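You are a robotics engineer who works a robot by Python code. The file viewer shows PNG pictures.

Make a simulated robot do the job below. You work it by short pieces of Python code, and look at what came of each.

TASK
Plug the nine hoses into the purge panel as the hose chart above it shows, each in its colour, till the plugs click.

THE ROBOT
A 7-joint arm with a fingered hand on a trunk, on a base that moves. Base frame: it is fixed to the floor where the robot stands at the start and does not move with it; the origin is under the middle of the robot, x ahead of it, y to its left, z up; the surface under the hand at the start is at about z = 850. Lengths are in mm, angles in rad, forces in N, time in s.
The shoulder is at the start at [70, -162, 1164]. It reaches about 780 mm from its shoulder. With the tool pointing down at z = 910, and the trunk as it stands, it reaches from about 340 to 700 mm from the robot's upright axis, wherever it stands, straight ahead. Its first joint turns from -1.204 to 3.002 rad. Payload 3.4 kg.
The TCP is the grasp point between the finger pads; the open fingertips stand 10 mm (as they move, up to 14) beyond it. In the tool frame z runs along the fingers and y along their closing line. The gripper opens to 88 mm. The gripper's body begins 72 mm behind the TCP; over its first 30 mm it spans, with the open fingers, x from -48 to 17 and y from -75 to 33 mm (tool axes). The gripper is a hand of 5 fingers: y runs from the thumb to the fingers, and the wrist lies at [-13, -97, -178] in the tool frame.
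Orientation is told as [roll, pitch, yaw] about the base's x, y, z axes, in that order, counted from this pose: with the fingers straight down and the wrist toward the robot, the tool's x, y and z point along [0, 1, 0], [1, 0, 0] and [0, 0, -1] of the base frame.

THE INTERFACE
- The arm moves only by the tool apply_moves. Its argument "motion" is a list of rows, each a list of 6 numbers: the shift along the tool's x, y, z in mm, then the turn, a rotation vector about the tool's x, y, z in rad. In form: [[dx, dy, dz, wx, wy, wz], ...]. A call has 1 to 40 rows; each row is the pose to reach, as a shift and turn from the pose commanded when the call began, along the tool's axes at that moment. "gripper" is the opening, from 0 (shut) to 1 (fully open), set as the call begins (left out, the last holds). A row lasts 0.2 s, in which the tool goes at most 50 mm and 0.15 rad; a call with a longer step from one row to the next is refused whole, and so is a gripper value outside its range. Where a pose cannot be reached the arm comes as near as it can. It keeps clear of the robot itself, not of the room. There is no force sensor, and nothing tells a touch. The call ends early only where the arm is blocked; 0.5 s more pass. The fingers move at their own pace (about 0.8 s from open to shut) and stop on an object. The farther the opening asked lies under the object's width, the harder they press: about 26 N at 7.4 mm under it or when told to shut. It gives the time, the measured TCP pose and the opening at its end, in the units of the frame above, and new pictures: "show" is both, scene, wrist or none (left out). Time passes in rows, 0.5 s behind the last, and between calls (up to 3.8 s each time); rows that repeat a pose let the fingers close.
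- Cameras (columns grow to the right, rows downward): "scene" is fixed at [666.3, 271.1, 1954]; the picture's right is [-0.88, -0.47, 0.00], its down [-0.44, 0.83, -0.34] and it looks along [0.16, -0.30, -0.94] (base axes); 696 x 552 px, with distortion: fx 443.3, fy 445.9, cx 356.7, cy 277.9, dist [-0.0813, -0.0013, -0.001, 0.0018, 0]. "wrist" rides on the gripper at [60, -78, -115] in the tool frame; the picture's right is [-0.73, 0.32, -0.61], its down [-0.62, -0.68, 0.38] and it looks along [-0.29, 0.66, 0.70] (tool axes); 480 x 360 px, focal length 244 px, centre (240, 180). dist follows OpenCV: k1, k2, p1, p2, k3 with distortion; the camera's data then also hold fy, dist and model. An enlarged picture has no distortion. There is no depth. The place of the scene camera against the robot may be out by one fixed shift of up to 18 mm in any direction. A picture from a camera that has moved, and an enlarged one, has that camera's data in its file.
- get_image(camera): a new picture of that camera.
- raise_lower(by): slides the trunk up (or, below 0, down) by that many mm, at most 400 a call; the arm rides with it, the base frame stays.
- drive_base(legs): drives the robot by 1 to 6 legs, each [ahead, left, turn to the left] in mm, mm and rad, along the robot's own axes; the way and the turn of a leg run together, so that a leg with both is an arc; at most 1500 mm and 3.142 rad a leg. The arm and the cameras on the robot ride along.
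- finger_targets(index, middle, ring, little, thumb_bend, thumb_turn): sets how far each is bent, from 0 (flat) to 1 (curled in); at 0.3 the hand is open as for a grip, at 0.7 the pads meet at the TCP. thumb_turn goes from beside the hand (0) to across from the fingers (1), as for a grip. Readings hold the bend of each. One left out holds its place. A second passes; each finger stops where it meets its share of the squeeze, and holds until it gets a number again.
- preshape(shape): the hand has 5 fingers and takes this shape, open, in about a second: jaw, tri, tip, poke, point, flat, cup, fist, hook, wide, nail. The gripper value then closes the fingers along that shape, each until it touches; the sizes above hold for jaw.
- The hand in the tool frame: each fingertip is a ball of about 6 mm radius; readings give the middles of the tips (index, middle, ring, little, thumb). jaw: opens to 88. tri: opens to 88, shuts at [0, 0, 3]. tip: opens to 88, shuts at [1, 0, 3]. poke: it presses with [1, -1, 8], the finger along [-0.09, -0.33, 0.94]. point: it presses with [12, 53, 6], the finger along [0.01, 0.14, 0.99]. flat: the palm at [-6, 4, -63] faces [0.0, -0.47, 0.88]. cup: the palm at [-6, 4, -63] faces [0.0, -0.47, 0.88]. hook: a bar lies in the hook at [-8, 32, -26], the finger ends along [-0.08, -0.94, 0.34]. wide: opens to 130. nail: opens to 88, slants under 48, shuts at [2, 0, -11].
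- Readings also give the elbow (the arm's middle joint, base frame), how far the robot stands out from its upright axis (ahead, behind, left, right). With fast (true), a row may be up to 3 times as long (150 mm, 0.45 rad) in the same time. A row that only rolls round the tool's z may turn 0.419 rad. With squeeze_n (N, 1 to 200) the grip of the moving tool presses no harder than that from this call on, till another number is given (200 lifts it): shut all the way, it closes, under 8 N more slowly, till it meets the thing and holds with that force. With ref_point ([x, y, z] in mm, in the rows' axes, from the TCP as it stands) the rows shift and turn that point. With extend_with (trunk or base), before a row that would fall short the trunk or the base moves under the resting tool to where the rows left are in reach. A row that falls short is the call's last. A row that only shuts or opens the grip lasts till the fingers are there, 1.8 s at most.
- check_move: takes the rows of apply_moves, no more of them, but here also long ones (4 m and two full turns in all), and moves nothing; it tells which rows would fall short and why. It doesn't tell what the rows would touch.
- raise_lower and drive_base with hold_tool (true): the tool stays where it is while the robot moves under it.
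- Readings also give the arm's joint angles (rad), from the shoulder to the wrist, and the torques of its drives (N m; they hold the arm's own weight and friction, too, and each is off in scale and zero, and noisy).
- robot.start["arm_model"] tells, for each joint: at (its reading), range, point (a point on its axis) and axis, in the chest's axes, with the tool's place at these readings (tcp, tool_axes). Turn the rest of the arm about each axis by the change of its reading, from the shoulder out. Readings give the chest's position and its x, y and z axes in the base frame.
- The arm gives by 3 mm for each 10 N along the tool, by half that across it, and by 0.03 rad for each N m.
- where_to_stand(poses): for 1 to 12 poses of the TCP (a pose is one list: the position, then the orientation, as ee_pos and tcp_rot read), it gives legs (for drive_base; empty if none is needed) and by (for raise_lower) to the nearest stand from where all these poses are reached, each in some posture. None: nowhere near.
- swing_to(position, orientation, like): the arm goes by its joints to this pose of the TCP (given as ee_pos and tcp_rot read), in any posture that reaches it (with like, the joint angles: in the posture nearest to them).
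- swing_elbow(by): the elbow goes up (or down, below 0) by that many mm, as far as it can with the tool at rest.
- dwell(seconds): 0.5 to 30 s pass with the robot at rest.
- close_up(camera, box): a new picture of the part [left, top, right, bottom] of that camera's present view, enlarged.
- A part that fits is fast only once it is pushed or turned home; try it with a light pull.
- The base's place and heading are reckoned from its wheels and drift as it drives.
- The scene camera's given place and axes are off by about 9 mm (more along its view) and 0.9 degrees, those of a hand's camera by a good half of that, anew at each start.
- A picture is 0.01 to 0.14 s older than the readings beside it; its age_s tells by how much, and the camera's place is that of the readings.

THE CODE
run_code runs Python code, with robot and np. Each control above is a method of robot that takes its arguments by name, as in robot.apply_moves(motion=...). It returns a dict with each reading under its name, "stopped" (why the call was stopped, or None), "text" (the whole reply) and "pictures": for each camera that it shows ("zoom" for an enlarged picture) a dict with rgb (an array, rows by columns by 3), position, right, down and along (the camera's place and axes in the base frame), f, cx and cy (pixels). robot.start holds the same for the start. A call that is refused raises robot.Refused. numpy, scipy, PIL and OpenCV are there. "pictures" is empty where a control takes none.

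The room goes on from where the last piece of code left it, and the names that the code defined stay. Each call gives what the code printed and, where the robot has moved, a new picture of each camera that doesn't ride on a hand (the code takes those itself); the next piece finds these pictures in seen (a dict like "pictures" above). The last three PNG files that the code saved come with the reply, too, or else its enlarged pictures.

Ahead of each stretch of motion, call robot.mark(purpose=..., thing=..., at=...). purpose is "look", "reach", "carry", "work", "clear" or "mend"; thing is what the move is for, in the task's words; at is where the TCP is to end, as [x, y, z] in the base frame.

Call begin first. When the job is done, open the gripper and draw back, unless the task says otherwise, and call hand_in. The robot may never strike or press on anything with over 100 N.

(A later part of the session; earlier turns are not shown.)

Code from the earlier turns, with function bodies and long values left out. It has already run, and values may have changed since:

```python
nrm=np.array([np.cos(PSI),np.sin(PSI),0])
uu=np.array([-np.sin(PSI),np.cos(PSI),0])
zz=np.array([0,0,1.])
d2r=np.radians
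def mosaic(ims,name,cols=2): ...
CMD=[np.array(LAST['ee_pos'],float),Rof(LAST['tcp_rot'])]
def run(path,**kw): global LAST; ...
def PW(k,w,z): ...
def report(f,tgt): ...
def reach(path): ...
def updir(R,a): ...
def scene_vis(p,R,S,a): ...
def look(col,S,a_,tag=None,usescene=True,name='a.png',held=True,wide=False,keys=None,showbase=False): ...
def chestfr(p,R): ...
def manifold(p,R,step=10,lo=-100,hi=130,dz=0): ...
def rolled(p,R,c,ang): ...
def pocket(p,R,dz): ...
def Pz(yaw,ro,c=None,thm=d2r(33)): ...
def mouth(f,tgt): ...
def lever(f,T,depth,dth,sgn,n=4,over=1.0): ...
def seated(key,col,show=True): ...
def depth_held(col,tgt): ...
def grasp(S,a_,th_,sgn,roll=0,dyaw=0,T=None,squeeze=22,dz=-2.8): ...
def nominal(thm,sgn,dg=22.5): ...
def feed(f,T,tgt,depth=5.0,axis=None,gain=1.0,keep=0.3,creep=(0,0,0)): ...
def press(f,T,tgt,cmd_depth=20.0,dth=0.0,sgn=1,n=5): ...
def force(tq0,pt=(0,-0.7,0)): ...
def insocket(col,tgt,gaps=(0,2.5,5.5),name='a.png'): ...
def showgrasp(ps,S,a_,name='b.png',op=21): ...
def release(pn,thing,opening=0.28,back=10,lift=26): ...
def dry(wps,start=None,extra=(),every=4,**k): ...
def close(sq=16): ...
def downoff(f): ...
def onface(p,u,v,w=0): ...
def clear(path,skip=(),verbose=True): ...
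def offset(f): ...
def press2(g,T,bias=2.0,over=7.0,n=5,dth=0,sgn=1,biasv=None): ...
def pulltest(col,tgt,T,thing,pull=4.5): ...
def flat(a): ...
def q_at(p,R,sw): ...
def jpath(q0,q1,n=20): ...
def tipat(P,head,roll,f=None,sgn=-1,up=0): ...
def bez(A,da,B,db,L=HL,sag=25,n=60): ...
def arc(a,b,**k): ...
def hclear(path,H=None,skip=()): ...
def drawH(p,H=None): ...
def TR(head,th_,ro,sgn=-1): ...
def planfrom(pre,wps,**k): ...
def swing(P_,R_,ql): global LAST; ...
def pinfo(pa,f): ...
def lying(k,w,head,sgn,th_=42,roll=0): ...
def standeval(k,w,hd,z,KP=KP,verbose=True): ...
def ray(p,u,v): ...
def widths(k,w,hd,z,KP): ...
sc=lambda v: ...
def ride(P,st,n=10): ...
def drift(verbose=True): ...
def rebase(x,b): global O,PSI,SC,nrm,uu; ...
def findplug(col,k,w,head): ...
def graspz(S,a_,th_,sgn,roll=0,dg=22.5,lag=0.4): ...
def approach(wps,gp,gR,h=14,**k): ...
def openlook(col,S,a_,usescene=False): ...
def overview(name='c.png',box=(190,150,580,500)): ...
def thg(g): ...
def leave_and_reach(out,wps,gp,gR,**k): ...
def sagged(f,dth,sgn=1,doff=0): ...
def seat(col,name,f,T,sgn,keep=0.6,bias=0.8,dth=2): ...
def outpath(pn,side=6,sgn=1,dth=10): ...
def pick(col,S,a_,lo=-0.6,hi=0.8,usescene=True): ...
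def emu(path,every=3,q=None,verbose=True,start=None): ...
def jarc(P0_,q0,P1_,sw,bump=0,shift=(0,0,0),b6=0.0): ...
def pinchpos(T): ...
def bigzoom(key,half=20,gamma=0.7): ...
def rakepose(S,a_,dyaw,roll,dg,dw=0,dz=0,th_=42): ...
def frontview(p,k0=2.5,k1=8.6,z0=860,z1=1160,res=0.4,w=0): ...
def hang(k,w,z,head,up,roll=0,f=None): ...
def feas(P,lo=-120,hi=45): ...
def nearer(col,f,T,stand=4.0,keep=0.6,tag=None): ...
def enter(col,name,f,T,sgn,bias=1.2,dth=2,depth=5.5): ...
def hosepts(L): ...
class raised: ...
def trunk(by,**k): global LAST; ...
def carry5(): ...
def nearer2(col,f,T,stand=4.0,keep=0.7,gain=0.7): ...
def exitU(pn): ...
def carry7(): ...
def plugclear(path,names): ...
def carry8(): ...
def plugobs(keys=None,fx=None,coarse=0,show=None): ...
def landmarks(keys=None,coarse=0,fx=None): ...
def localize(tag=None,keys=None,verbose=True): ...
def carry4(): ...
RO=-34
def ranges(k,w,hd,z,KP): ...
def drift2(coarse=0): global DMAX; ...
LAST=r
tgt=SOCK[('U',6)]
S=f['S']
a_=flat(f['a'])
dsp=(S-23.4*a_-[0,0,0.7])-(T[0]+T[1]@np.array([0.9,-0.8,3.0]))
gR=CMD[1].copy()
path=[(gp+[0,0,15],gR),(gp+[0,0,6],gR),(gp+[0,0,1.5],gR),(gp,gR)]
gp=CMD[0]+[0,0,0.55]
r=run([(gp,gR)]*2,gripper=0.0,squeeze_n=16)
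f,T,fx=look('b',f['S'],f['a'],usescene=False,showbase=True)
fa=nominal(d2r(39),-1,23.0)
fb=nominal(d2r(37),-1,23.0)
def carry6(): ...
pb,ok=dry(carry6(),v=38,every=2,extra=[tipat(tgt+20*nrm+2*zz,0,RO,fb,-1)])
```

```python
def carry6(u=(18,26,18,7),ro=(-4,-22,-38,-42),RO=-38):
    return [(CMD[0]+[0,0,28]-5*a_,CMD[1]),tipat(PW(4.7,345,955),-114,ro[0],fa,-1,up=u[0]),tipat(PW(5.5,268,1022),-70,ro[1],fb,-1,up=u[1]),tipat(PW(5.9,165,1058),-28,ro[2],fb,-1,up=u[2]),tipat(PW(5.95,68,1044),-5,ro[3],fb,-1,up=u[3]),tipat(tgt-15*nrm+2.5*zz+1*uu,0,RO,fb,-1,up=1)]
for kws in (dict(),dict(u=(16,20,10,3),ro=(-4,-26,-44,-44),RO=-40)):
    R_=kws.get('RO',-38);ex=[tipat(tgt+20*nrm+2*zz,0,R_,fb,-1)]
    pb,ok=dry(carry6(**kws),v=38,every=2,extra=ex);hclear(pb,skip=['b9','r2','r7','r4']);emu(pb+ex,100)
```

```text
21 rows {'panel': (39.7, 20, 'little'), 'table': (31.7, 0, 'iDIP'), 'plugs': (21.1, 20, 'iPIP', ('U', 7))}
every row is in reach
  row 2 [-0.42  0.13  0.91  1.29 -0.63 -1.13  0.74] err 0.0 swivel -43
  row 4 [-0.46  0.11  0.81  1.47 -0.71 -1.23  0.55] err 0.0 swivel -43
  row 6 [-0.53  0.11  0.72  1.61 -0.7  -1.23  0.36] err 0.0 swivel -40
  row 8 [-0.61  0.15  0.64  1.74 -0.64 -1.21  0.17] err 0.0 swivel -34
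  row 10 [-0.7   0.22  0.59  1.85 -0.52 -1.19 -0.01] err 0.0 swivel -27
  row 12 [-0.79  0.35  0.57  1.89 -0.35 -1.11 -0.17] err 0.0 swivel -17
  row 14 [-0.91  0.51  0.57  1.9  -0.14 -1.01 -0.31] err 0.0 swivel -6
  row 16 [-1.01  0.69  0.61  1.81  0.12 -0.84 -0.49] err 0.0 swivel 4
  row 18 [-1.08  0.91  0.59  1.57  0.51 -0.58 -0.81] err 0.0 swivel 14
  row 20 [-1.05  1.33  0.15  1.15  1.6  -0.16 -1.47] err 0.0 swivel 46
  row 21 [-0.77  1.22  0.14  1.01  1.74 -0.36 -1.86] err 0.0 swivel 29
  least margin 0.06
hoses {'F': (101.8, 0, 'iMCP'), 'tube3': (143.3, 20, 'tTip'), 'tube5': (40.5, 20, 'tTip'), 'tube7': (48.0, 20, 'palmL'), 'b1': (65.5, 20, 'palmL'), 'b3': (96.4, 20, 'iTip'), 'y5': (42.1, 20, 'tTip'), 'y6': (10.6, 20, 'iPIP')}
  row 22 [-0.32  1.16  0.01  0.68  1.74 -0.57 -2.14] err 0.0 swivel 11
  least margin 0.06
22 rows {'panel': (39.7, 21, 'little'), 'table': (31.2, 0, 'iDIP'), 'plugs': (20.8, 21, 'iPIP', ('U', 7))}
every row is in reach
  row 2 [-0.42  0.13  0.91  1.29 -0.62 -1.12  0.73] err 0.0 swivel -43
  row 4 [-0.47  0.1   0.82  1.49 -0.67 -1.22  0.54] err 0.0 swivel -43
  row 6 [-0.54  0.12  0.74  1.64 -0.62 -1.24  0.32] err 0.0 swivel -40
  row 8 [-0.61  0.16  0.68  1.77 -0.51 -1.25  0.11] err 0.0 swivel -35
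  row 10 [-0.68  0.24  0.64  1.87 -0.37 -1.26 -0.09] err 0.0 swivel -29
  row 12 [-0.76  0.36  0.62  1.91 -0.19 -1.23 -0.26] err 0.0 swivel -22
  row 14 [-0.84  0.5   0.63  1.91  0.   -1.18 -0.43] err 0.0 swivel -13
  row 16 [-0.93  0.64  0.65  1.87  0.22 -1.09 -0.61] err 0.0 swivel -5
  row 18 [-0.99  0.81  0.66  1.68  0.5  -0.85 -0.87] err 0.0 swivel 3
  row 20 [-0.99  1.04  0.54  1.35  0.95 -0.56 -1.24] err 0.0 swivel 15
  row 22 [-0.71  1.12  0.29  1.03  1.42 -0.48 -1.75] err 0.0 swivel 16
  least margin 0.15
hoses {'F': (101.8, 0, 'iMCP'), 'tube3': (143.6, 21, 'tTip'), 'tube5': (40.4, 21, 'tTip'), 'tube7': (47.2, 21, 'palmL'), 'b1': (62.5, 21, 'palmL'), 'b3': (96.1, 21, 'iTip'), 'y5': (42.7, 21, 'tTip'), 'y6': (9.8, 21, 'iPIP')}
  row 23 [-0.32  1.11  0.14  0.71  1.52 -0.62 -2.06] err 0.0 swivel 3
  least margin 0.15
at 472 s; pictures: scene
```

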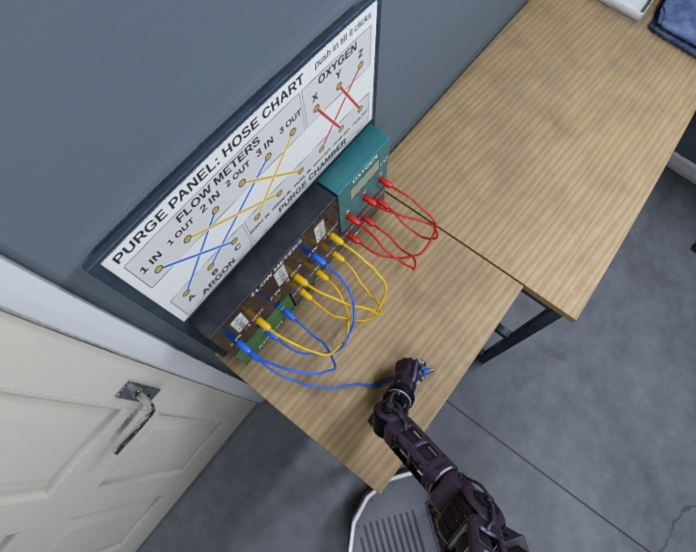

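```python
RO=-40
robot.mark(purpose='carry',thing='blue hose plug to 2 IN',at=pb[-1][0].round().tolist())
r=run(pb);print(r['fingertips'][0],r['fingertips'][4])
TQ0=np.array(LAST['joint torques'])
drift2()
f,T,fx=look('b',fb,None,showbase=True,wide=True);report(f,tgt);print('offset',offset(f))
overview('c.png');
```

```text
t 478.2 pos [922.2, 129.0, 1016.9] err [ 2.47  3.31 -0.01] [-0.001, -0.003, -0.0] gap 8.4 q [-0.67, 1.04, 0.4, 1.05, 1.29, -0.57, -1.76] chest z 1448.3 stopped None
[0.6, 9.1, 2.4] [1.2, -12.6, 1.9]
['L5', 'L6', 'L7', 'U5'] drift [ 0.43  2.26 -2.18] at U6 [-0.44  0.8   0.  ] d [ 0.02 -0.32 -0.02  0.18  0.32 -0.12] res 0.46
marks ['L5', 'L6', 'L7', 'U5'] d [-0.24  0.08 -0.01 -0.78 -0.27 -0.69] res 0.5 T-CMD [ 3.11  2.28 -0.44] [-0.001, -0.006, 0.003]
S [ 945.48  119.61 1015.47] ['105/240', '46/94'] R 8.02 | tool a [-0.79 -0.06  0.61] theta 37.6 dg 23.1 tips beyond axis -1.7 gap 8.4 sd [0.34 0.12 0.45 0.29 0.92]
tip from socket: left 0.59 up 2.37 depth -13.34 | axis left -2.9 up 3.3 deg
offset -0.9306579183366791
at 478 s; pictures: scene, a.png, c.png
```

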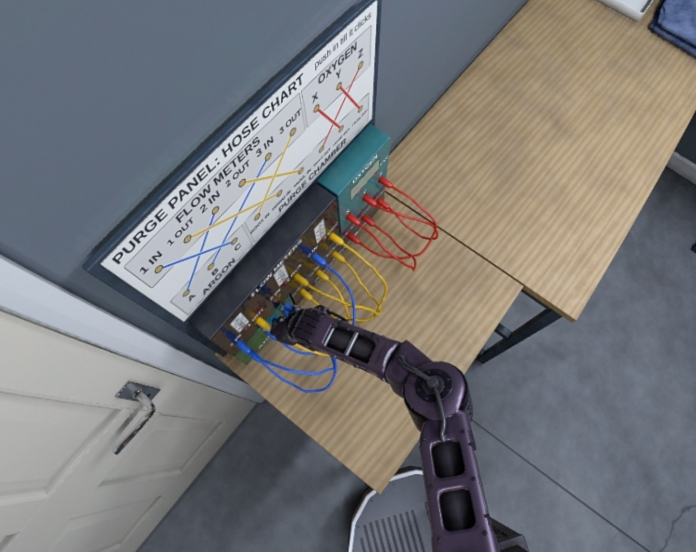

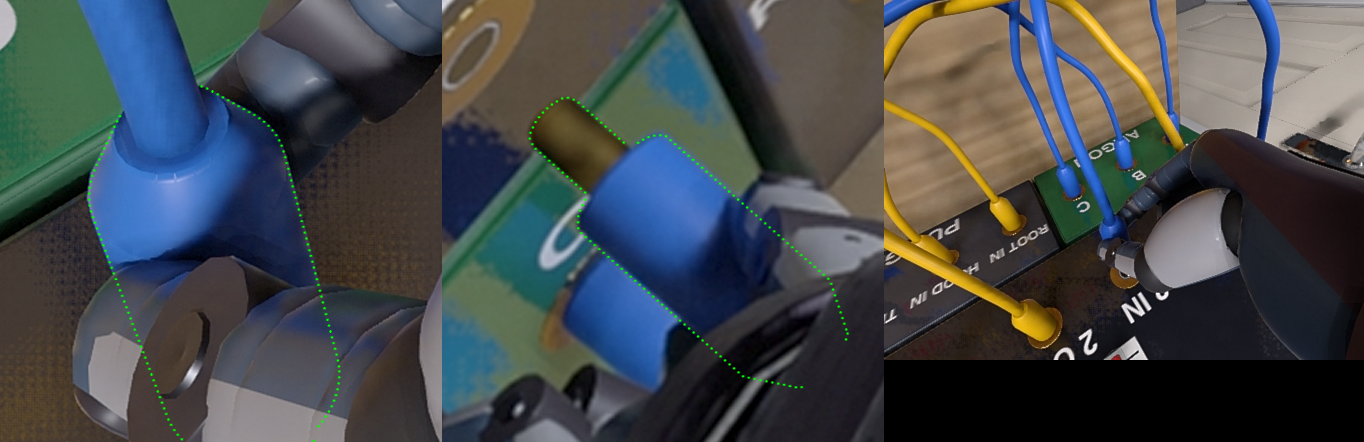

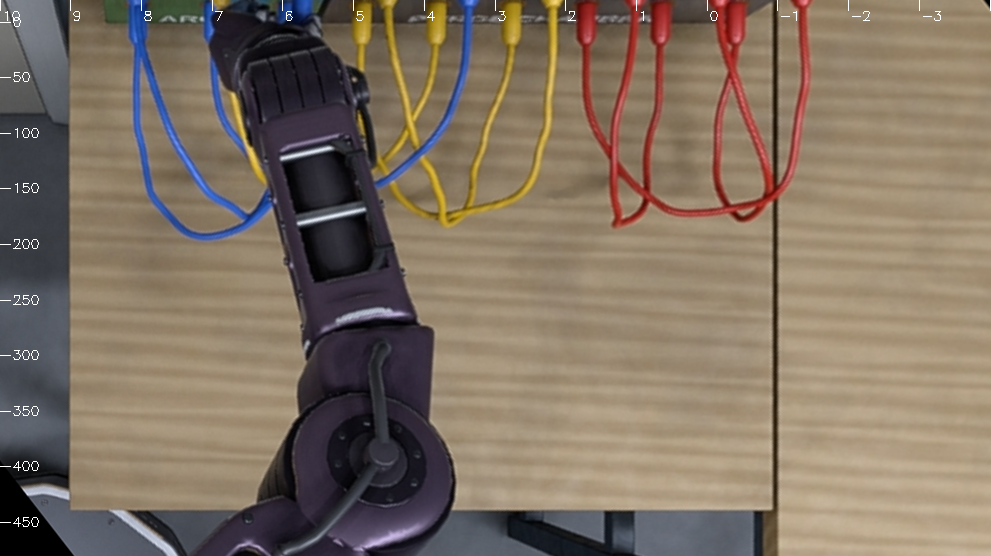

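```python
f,T=nearer2('b',f,T,stand=3.2,keep=0.9,gain=0.9)
clear([(T[0]+d_*nrm,T[1]) for d_ in (0,16,20)]);hclear([(T[0]+d_*nrm,T[1]) for d_ in (0,16,20)],skip=['r2','r7','r4','b9'])
```

```text
every row is in reach
t 479.1 pos [932.4, 124.1, 1017.5] err [2.87 2.07 1.16] [-0.002, -0.002, 0.005] gap 7.8 q [-0.55, 1.07, 0.36, 0.92, 1.42, -0.66, -1.98] chest z 1448.3 stopped None
marks ['L5', 'L6', 'L7', 'U5'] d [ 0.25  0.2   0.27 -0.68  0.46 -1.19] res 0.6 T-CMD [ 3.18  1.96 -0.22] [-0.001, -0.001, 0.006]
S [ 955.53  116.84 1013.47] ['105/238', '48/93'] R 8.00 | tool a [-0.79 -0.05  0.61] theta 37.9 dg 23.0 tips beyond axis -1.7 gap 7.8 sd [0.37 0.11 0.43 0.29 0.84]
tip from socket: left 0.23 up -0.51 depth -2.93 | axis left 0.3 up -0.8 deg
offset -0.9940231493217655
3 rows {'panel': (6.6, 2, 'little'), 'table': (152.2, 2, 'iDIP'), 'plugs': (6.3, 2, 'iPIP', ('U', 7))}
hoses {'F': (113.9, 0, 'iTip'), 'tube3': (138.5, 2, 'tIP'), 'tube5': (16.7, 2, 'tIP'), 'tube7': (20.9, 2, 'palmL'), 'b1': (60.5, 1, 'palmL'), 'b3': (94.2, 0, 'iTip'), 'y5': (43.4, 0, 'tTip'), 'y6': (9.6, 2, 'iPIP')}
at 479 s; pictures: scene, a.png
```

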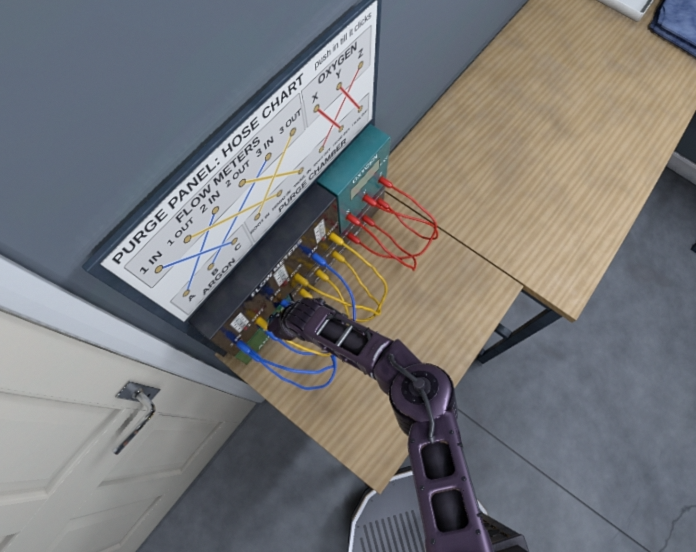

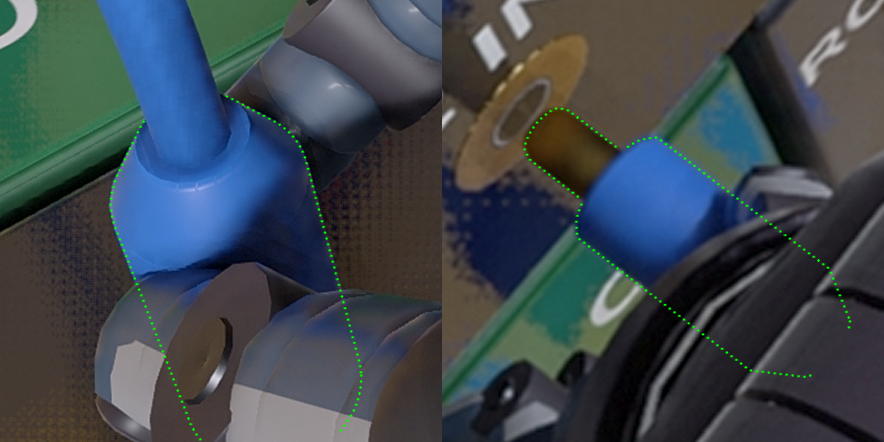

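```python
CMD[0]=CMD[0]+[2.8,2.0,0]   # bookkeeping only: rows are relative
g,T=enter('b','blue hose plug into 2 IN',f,T,-1,bias=1.0,dth=1.5,depth=6.0)
```

```text
4 rows {'panel': (8.8, 3, 'little'), 'table': (152.9, 0, 'iDIP'), 'plugs': (6.6, 3, 'iPIP', ('U', 7))}
every row is in reach
t 480.1 pos [938.1, 122.0, 1016.7] err [-3.   -0.33 -0.15] [0.002, -0.0, 0.004] gap 7.8 q [-0.45, 1.07, 0.32, 0.83, 1.44, -0.68, -2.06] chest z 1448.1 stopped None
gap 10.26 lean left 2.8 up -1.3 ['108/235', '15/93'] dg 21.3 lag [1.9  1.16 0.77] F [ 2.68 -0.08  2.9 ] [0.6 9.1 2.4] [  1.2 -12.6   1.9]
theta 36.8 offset -0.50
pinch from socket axis: toward thumb 0.64 toward hand 0.15 depth -31.11
at 480 s; pictures: scene, b.png
```

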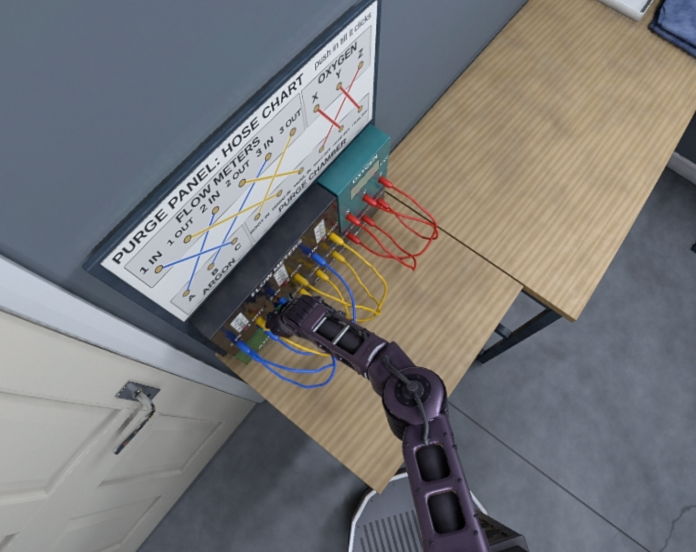

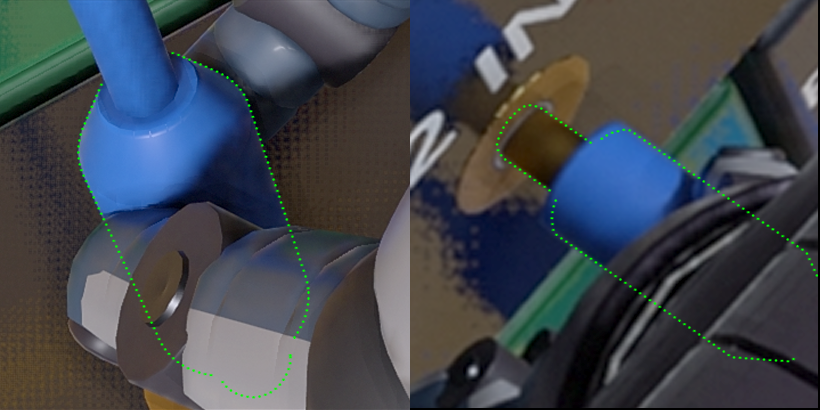

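```python
g2=dict(g);a2=nrm+d2r(1.3)*uu-d2r(0.9)*zz;g2['a']=a2/np.linalg.norm(a2);g2['gap']=9.7
path=press2(g2,T,bias=1.0,over=9.0,n=6,dth=d2r(2.0),sgn=-1);clear(path)
if reach(path):
    run(path)
    g,T=insocket('b',tgt,gaps=(0,2.5,5.5));print('theta %.1f offset %.2f'%(thg(g),offset(g)));clear([T]);pinchpos(T)
    mosaic([bigzoom(('U',6),14),bigzoom(('U',8),14)],'b.png')
```

```text
6 rows {'panel': (2.3, 5, 'tTip'), 'table': (152.5, 0, 'iDIP'), 'plugs': (7.0, 2, 'iPIP', ('U', 7))}
every row is in reach
t 481.8 pos [947.9, 120.6, 1017.4] err [-10.13   1.14   0.44] [0.007, 0.006, -0.005] gap 7.5 q [-0.3, 1.06, 0.28, 0.69, 1.46, -0.7, -2.21] chest z 1450.2 stopped None
gap 5.19 lean left 3.0 up 0.6 ['128/245', '8/93'] dg 16.8 lag [9.1  1.44 1.41] F [17.71 -2.09  3.64] [1.1 9.9 4.1] [  3.  -10.7   2. ]
theta 36.6 offset -0.40
1 rows {'panel': (11.3, 0, 'little'), 'table': (151.5, 0, 'iDIP'), 'plugs': (8.4, 0, 'iPIP', ('U', 7))}
pinch from socket axis: toward thumb 0.56 toward hand -0.43 depth -21.07
at 482 s; pictures: scene, a.png, b.png
```

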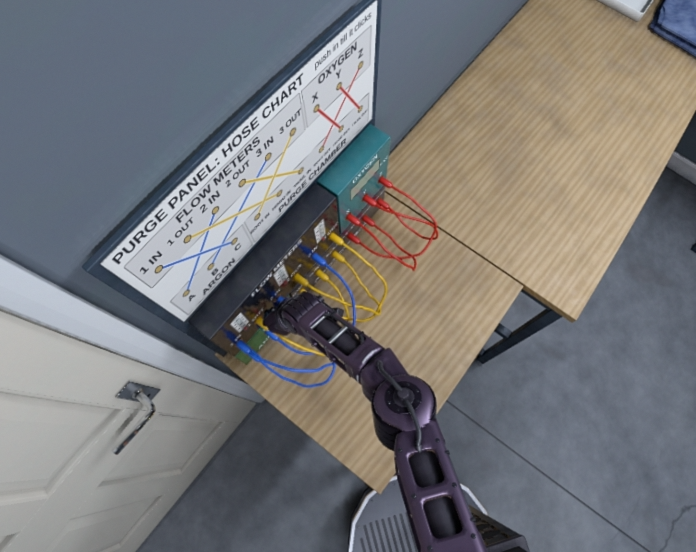

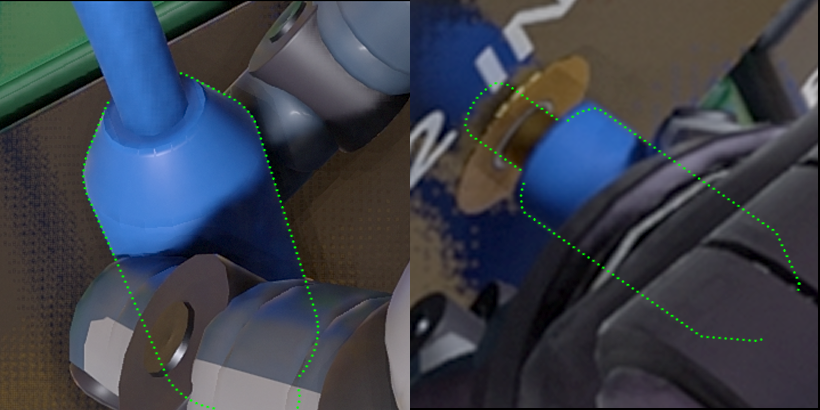

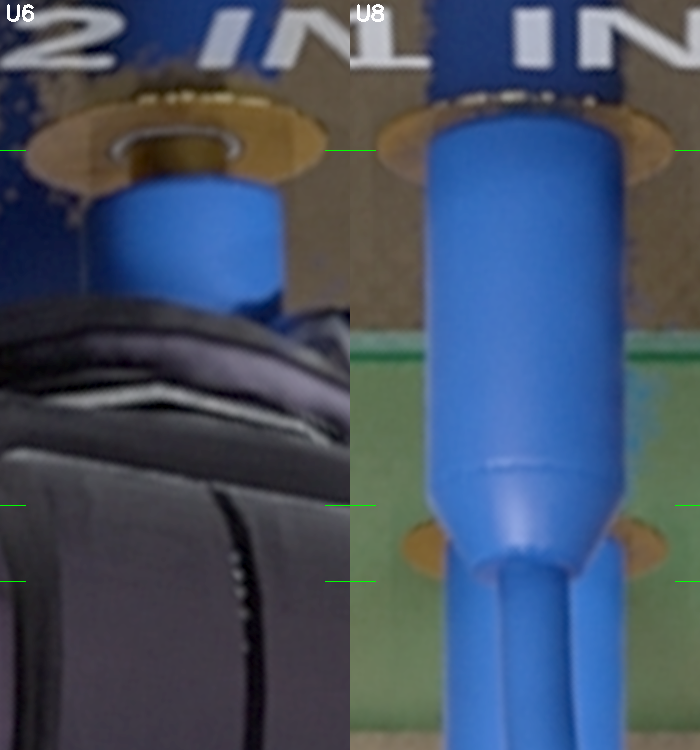

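```python
p0=CMD[0].copy();R0_=CMD[1].copy()
path=[(p0+1.4*uu-0.3*zz+0.3*nrm,R0_),(p0+2.5*uu-0.5*zz+1.2*nrm,R0_),(p0+2.6*uu-0.5*zz+2.6*nrm,R0_)]
if reach(path):
    run(path)
    g,T=insocket('b',tgt,gaps=(0,2.5,5.5));print('theta %.1f offset %.2f'%(thg(g),offset(g)));clear([T]);pinchpos(T)
    mosaic([bigzoom(('U',6),14),bigzoom(('U',8),14)],'b.png')
```

```text
every row is in reach
t 482.9 pos [954.4, 119.7, 1016.0] err [-6.62 -1.9  -0.46] [0.004, 0.003, -0.004] gap 8.2 q [-0.26, 1.06, 0.26, 0.66, 1.46, -0.7, -2.22] chest z 1449.4 stopped None
gap 0.48 lean left 0.9 up 2.0 ['136/257', '13/93'] dg 15.8 lag [5.06 2.28 1.45] F [10.44  0.6   4.74] [2.5 9.3 3.6] [  4.  -11.8   2.4]
theta 36.9 offset -0.88
1 rows {'panel': (4.7, 0, 'tTip'), 'table': (151.0, 0, 'iDIP'), 'plugs': (6.4, 0, 'iPIP', ('U', 7))}
pinch from socket axis: toward thumb -1.18 toward hand 0.20 depth -14.42
at 483 s; pictures: scene, a.png, b.png
```

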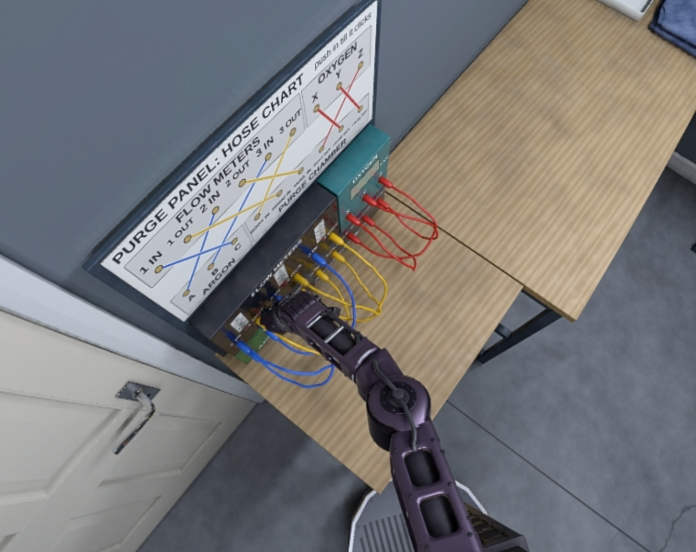

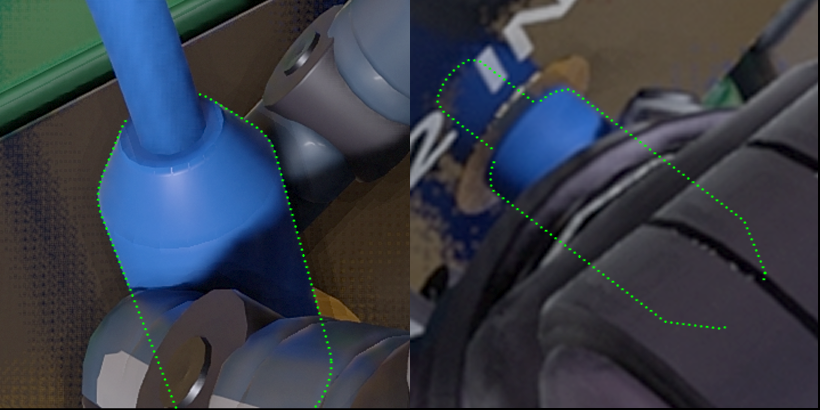

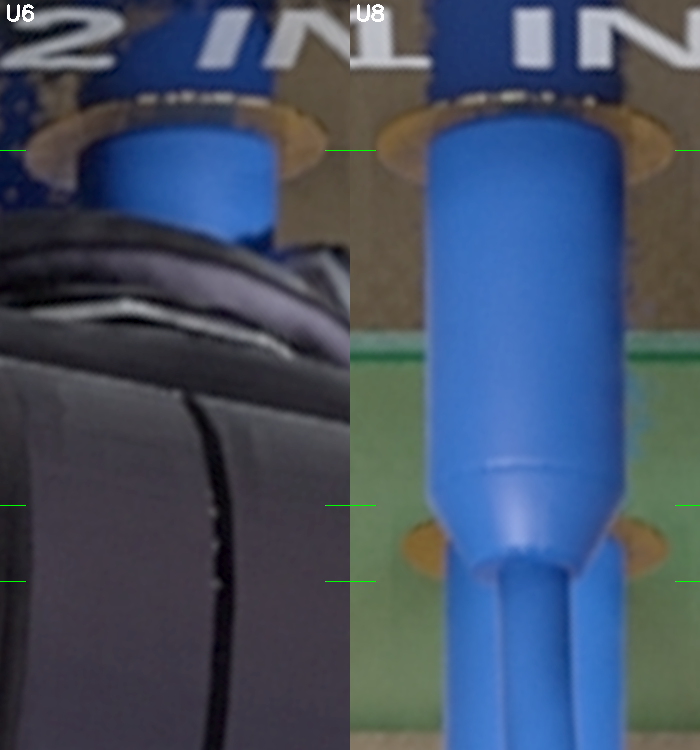

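```python
p0=CMD[0].copy();R0_=CMD[1].copy()
path=[(p0+1.5*nrm-0.2*uu,R0_),(p0+3.0*nrm-0.4*uu,R0_)]
if reach(path):
    run(path)
    g,T=insocket('b',tgt,gaps=(0,2.5));print('theta %.1f offset %.2f'%(thg(g),offset(g)));clear([T]);pinchpos(T)
    mosaic([bigzoom(('U',6),14),bigzoom(('U',8),14)],'b.png')
```

```text
every row is in reach
t 483.7 pos [955.5, 120.5, 1016.2] err [-8.42 -0.21 -0.26] [0.004, 0.003, -0.004] gap 8.3 q [-0.21, 1.06, 0.25, 0.62, 1.46, -0.71, -2.25] chest z 1449.5 stopped None
gap 0.68 lean left 0.8 up 1.7 ['138/257', '8/93'] dg 15.2 lag [6.99 1.7  0.92] F [16.14  0.33  3.78] [2.5 9.3 3.6] [  5.4 -11.7   1.8]
theta 37.2 offset -1.21
1 rows {'panel': (3.6, 0, 'little'), 'table': (151.5, 0, 'iDIP'), 'plugs': (6.3, 0, 'iPIP', ('U', 7))}
pinch from socket axis: toward thumb -1.00 toward hand 0.73 depth -13.36
at 484 s; pictures: scene, a.png, b.png
```

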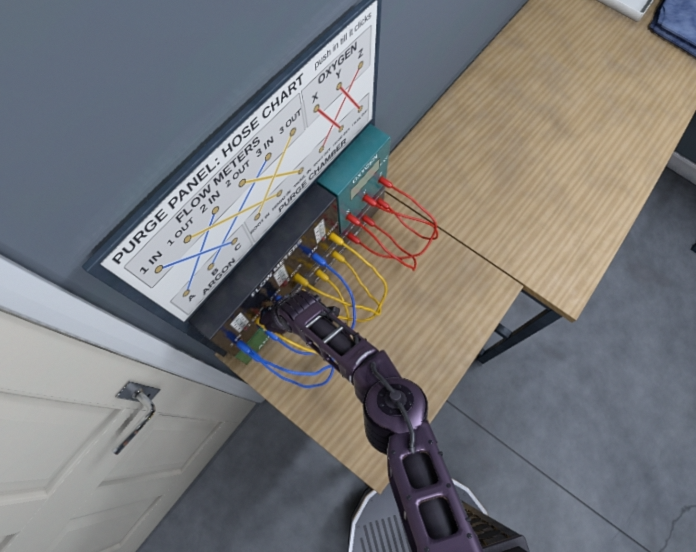

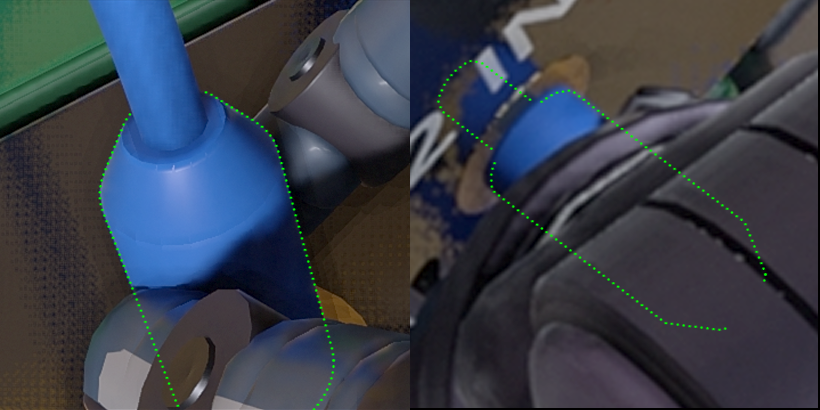

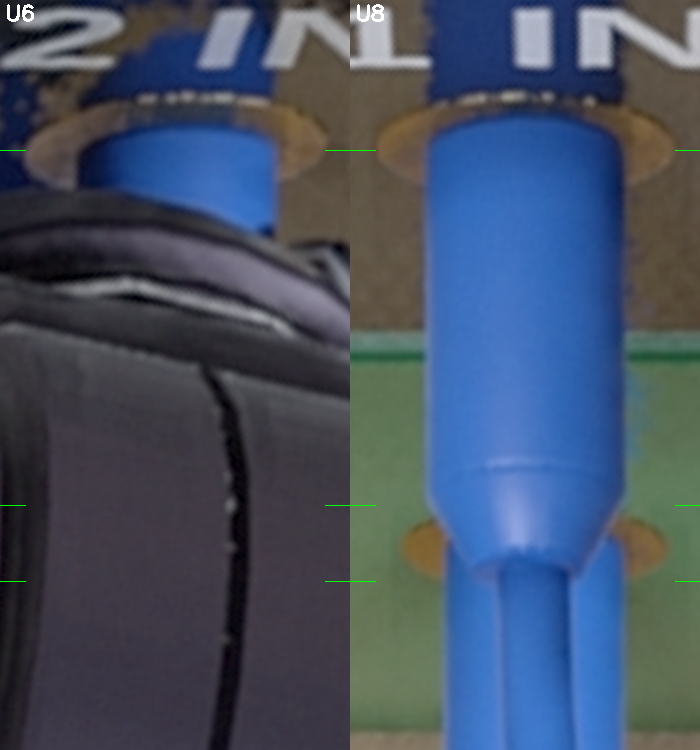

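```python
pn,g=pulltest('b',tgt,(T[0]+0.0*zz,T[1]),'blue plug in 2 IN',pull=4.5)
mosaic([bigzoom(('U',6),14),bigzoom(('U',8),14)],'b.png')
```

```text
t 484.5 pos [952.7, 120.4, 1015.7] err [ 2.37 -0.86  0.17] [0.002, -0.007, -0.0] gap 7.6 q [-0.37, 1.06, 0.31, 0.76, 1.45, -0.67, -2.15] chest z 1449.2 stopped None
gap 0.77 lean left 0.8 up 0.5 ['128/245', '10/93'] dg 17.3 lag [-3.23  0.28  0.19] F [-9.91  2.78  6.53] [2.5 9.3 3.6] [  2.5 -11.8   1.7]
at 485 s; pictures: scene, a.png, b.png
```

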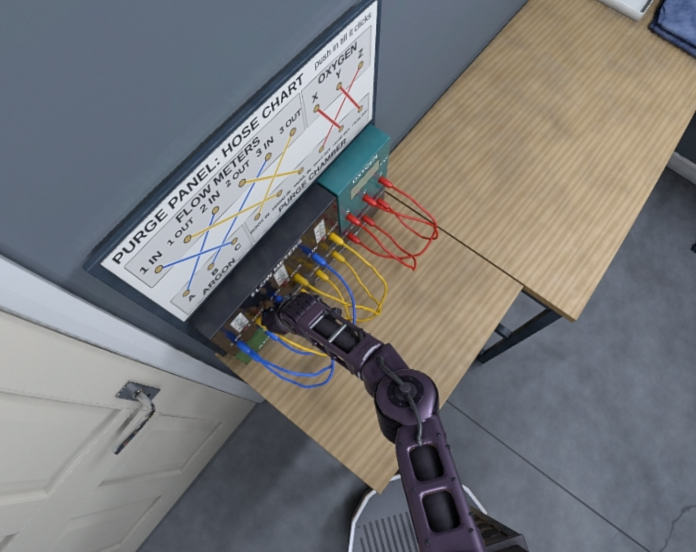

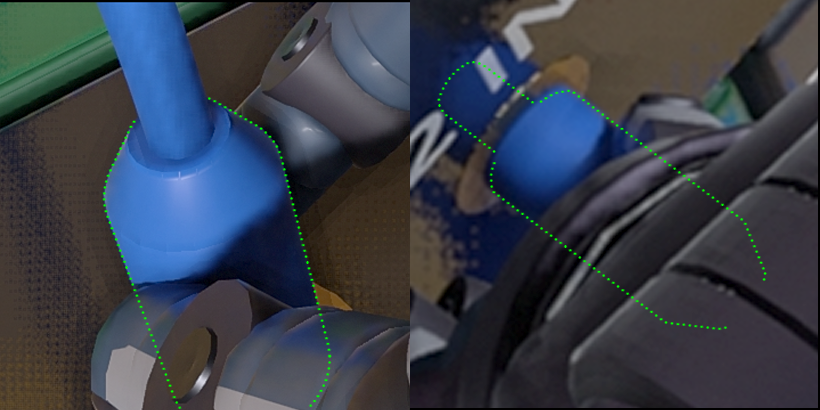

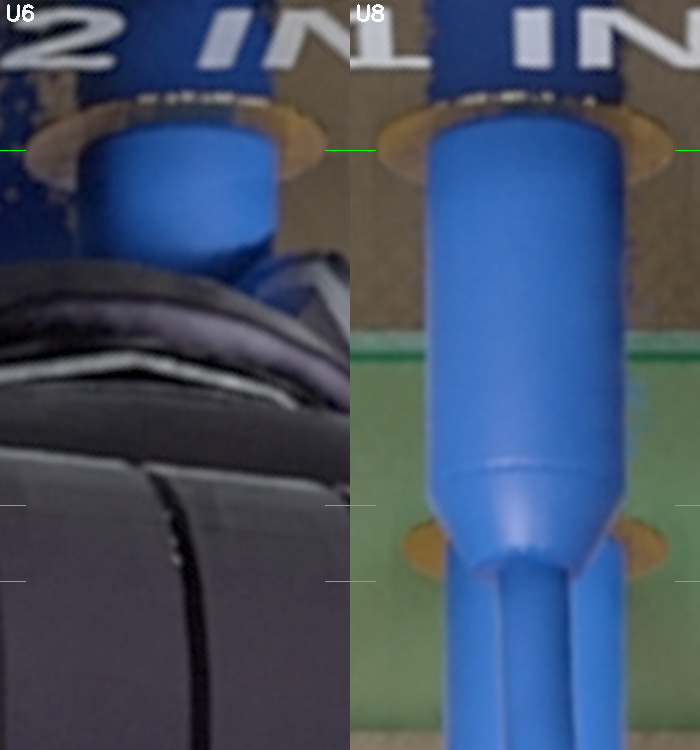

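```python
robot.mark(purpose='mend',thing='re-pinch the blue plug in 2 IN further back',at=(pn-7*nrm).round().tolist())
R0_=CMD[1].copy()
run([(pn-1.0*nrm,R0_),(pn-2.0*nrm,R0_),(pn-7.5*nrm,R0_)],gripper=0.25)
TQ0=np.array(LAST['joint torques'])
g,T=insocket('b',tgt,gaps=(0,2.5));print('theta %.1f offset %.2f'%(thg(g),offset(g)),g['St']-g['dg']*g['at']);pinchpos(T)
mosaic([bigzoom(('U',6),14),bigzoom(('U',8),14)],'b.png')
```

```text
t 486.2 pos [946.9, 122.5, 1015.8] err [-0.47  0.74  0.27] [0.004, -0.004, -0.001] gap 22.9 q [-0.42, 1.06, 0.32, 0.81, 1.44, -0.66, -2.11] chest z 1449.4 stopped None
gap 1.09 lean left 0.7 up 0.3 ['144/236', '16/93'] dg 22.3 lag [ 0.64 -0.51  0.59] F [0. 0. 0.] [ 1.6 18.4  3.9] [  0.2 -17.9   2.3]
theta 38.8 offset -0.73 [ 1.48 -2.67  3.6 ]
pinch from socket axis: toward thumb -1.76 toward hand 0.59 depth -23.47
at 486 s; pictures: scene, a.png, b.png
```

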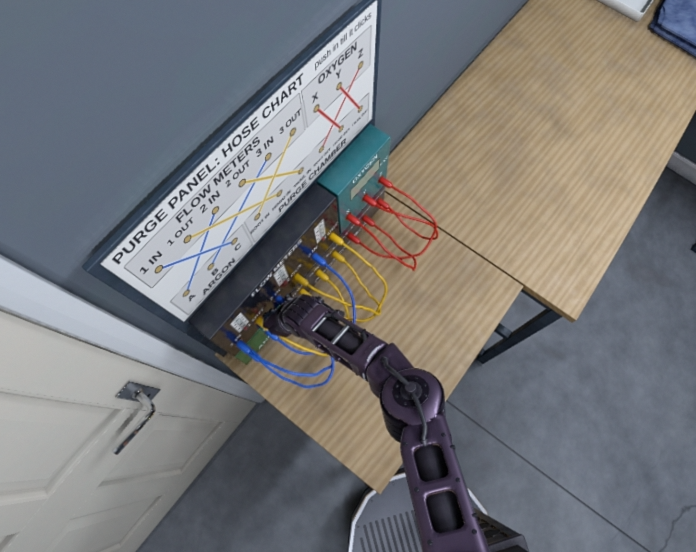

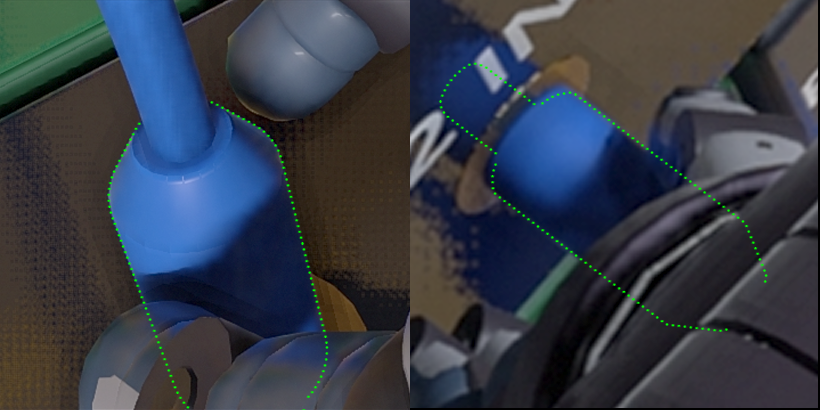

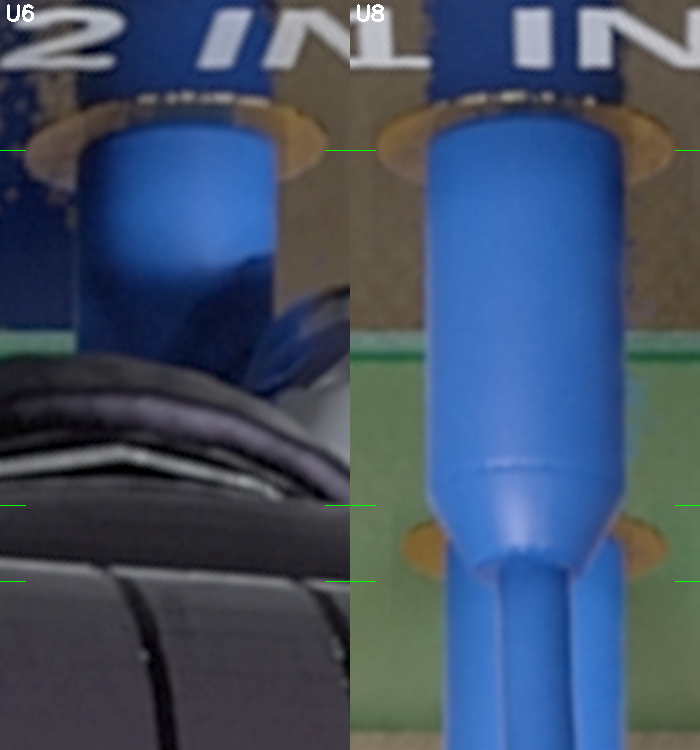

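```python
R0_=CMD[1].copy();ud=updir(R0_,nrm)
p_=CMD[0]-1.9*R0_[:,1]-1.0*ud-2.0*nrm
run([(p_,R0_)])
g,T=insocket('b',tgt,gaps=(0,2.5));print('theta %.1f offset %.2f'%(thg(g),offset(g)),g['St']-g['dg']*g['at']);pinchpos(T)
c_=g['St']-g['dg']*g['at']
if -0.5<offset(g)<1.0 and abs(c_[1]+0.7)<1.2:
    close(20)
    g,T=insocket('b',tgt,gaps=(0,2.5));print('theta %.1f offset %.2f'%(thg(g),offset(g)),g['St']-g['dg']*g['at']);pinchpos(T)
```

```text
t 486.8 pos [943.3, 119.4, 1016.0] err [-1.86 -0.64  0.04] [0.004, -0.004, -0.003] gap 22.9 q [-0.44, 1.06, 0.34, 0.82, 1.45, -0.66, -2.11] chest z 1449.4 stopped None
gap 0.73 lean left 0.8 up 0.6 ['135/233', '18/93'] dg 24.8 lag [0.81 0.88 0.44] F [ 1.36 -0.08 -0.61] [ 1.6 18.4  3.9] [  0.2 -17.9   2.3]
theta 38.4 offset 0.60 [0.46 0.37 2.56]
pinch from socket axis: toward thumb 1.33 toward hand -1.05 depth -25.54
t 488.5 pos [943.6, 119.8, 1015.6] err [-1.56 -0.24 -0.36] [0.004, -0.004, -0.003] gap 6.4 q [-0.44, 1.06, 0.34, 0.82, 1.45, -0.66, -2.11] chest z 1449.4 stopped None
[0.9, 8.4, 3.8] [-0.1, -10.9, 1.9]
gap 0.21 lean left 1.9 up -0.1 ['92/229', '26/94'] dg 24.6 lag [0.34 0.07 0.86] F [ 0.16 -1.67  1.15] [0.9 8.4 3.8] [ -0.1 -10.9   1.9]
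theta 38.2 offset 0.38 [ 0.45 -1.2   2.91]
pinch from socket axis: toward thumb 0.43 toward hand -0.90 depth -25.07
at 489 s; pictures: scene, a.png
```

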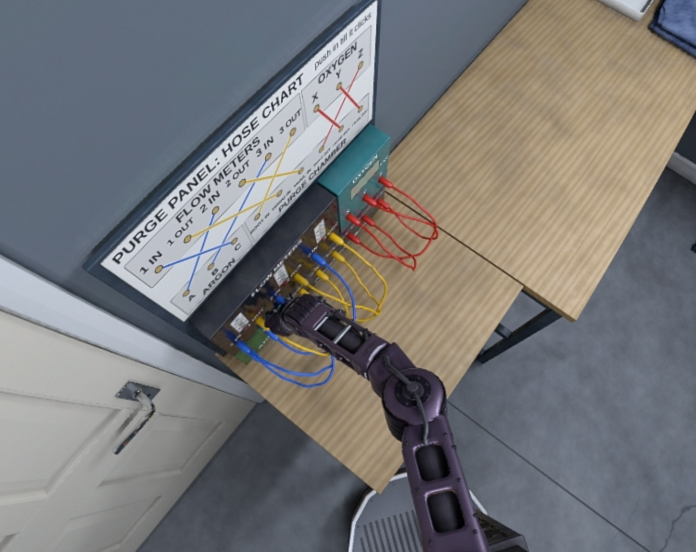

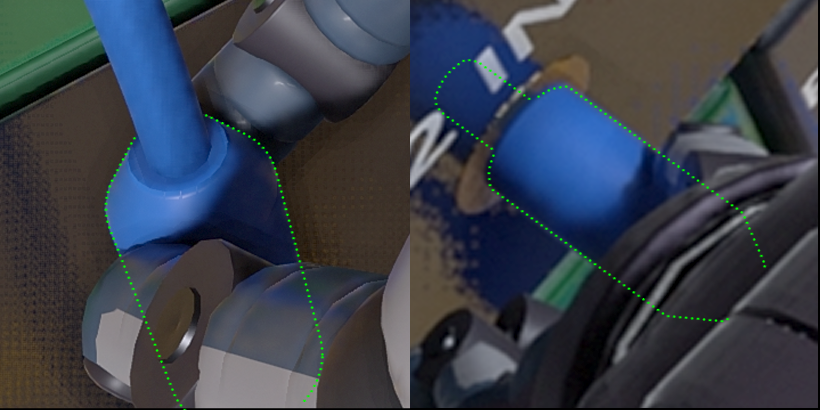

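```python
p0=CMD[0].copy();R0_=CMD[1].copy()
path=[(p0+0.9*uu*min(1,2*s)+0.2*zz*s+11.5*s*nrm,R0_) for s in (0.25,0.5,0.75,1.0)];clear(path)
robot.mark(purpose='work',thing='blue hose plug into 2 IN',at=path[-1][0].round().tolist())
if reach(path):
    run(path)
    g,T=insocket('b',tgt,gaps=(0,2.5));print('theta %.1f offset %.2f'%(thg(g),offset(g)));clear([T]);pinchpos(T)
    mosaic([bigzoom(('U',6),14),bigzoom(('U',8),14)],'b.png')
```

```text
4 rows {'panel': (3.6, 3, 'tTip'), 'table': (151.9, 0, 'iDIP'), 'plugs': (7.5, 2, 'iPIP', ('U', 7))}
every row is in reach
t 489.6 pos [947.4, 119.4, 1016.1] err [-9.26  0.37 -0.06] [0.004, 0.006, -0.004] gap 6.8 q [-0.32, 1.06, 0.29, 0.71, 1.46, -0.69, -2.2] chest z 1449.1 stopped None
gap 0.37 lean left 2.6 up 0.3 ['92/237', '21/94'] dg 22.2 lag [8.87 0.97 0.88] F [18.5  -2.95  0.36] [ 1.2 10.2  4.1] [  2.1 -11.8   2.3]
theta 37.0 offset -0.02
1 rows {'panel': (12.4, 0, 'little'), 'table': (151.3, 0, 'iDIP'), 'plugs': (8.7, 0, 'iPIP', ('U', 7))}
pinch from socket axis: toward thumb 0.54 toward hand -0.76 depth -22.12
at 490 s; pictures: scene, a.png, b.png
```

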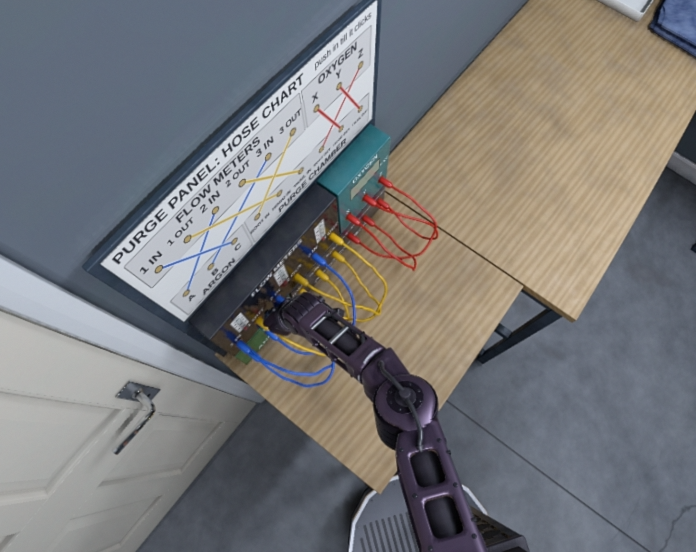

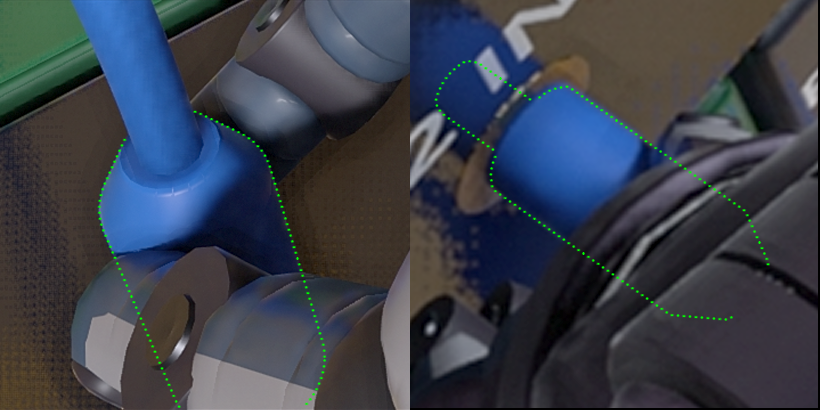

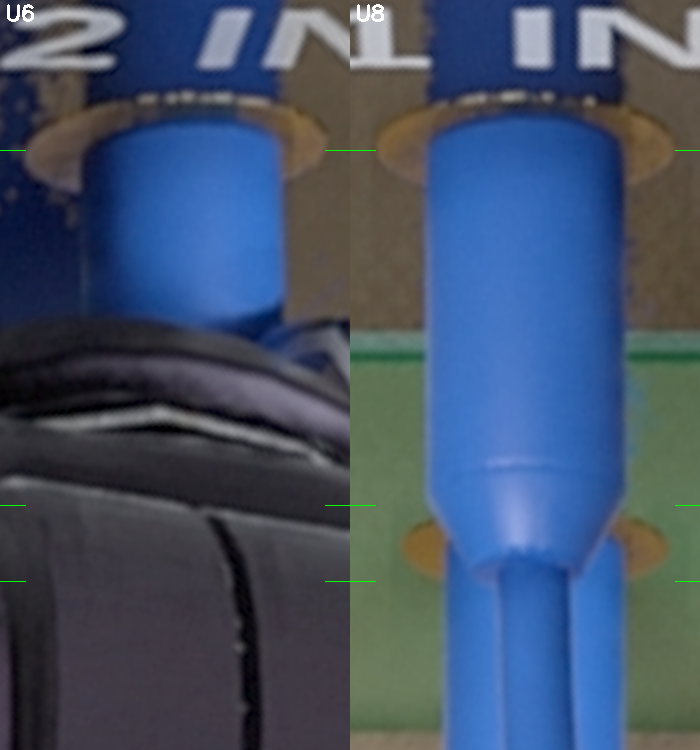

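```python
p0=CMD[0].copy();R0_=CMD[1].copy()
path=[(p0+1.2*uu+0.5*nrm,R0_),(p0+2.2*uu+1.5*nrm,R0_),(p0+2.2*uu+2.5*nrm,R0_)]
if reach(path):
    run(path)
    g,T=insocket('b',tgt,gaps=(0,2.5));print('theta %.1f offset %.2f'%(thg(g),offset(g)));clear([T]);pinchpos(T)
    mosaic([bigzoom(('U',6),14),bigzoom(('U',8),14)],'b.png')
```

```text
every row is in reach
t 490.6 pos [948.2, 120.4, 1016.2] err [-11.28  -0.39   0.04] [0.003, 0.006, -0.003] gap 6.9 q [-0.28, 1.06, 0.27, 0.68, 1.45, -0.7, -2.21] chest z 1448.1 stopped None
gap 0.30 lean left 1.4 up 0.8 ['102/242', '18/93'] dg 21.1 lag [9.24 2.36 0.62] F [23.5  -2.3  -2.07] [ 1.2 10.2  4.1] [  4.  -10.8   1.8]
theta 37.3 offset -0.52
1 rows {'panel': (10.1, 0, 'little'), 'table': (151.5, 0, 'iDIP'), 'plugs': (7.7, 0, 'iPIP', ('U', 7))}
pinch from socket axis: toward thumb 0.05 toward hand -0.06 depth -20.00
at 491 s; pictures: scene, a.png, b.png
```

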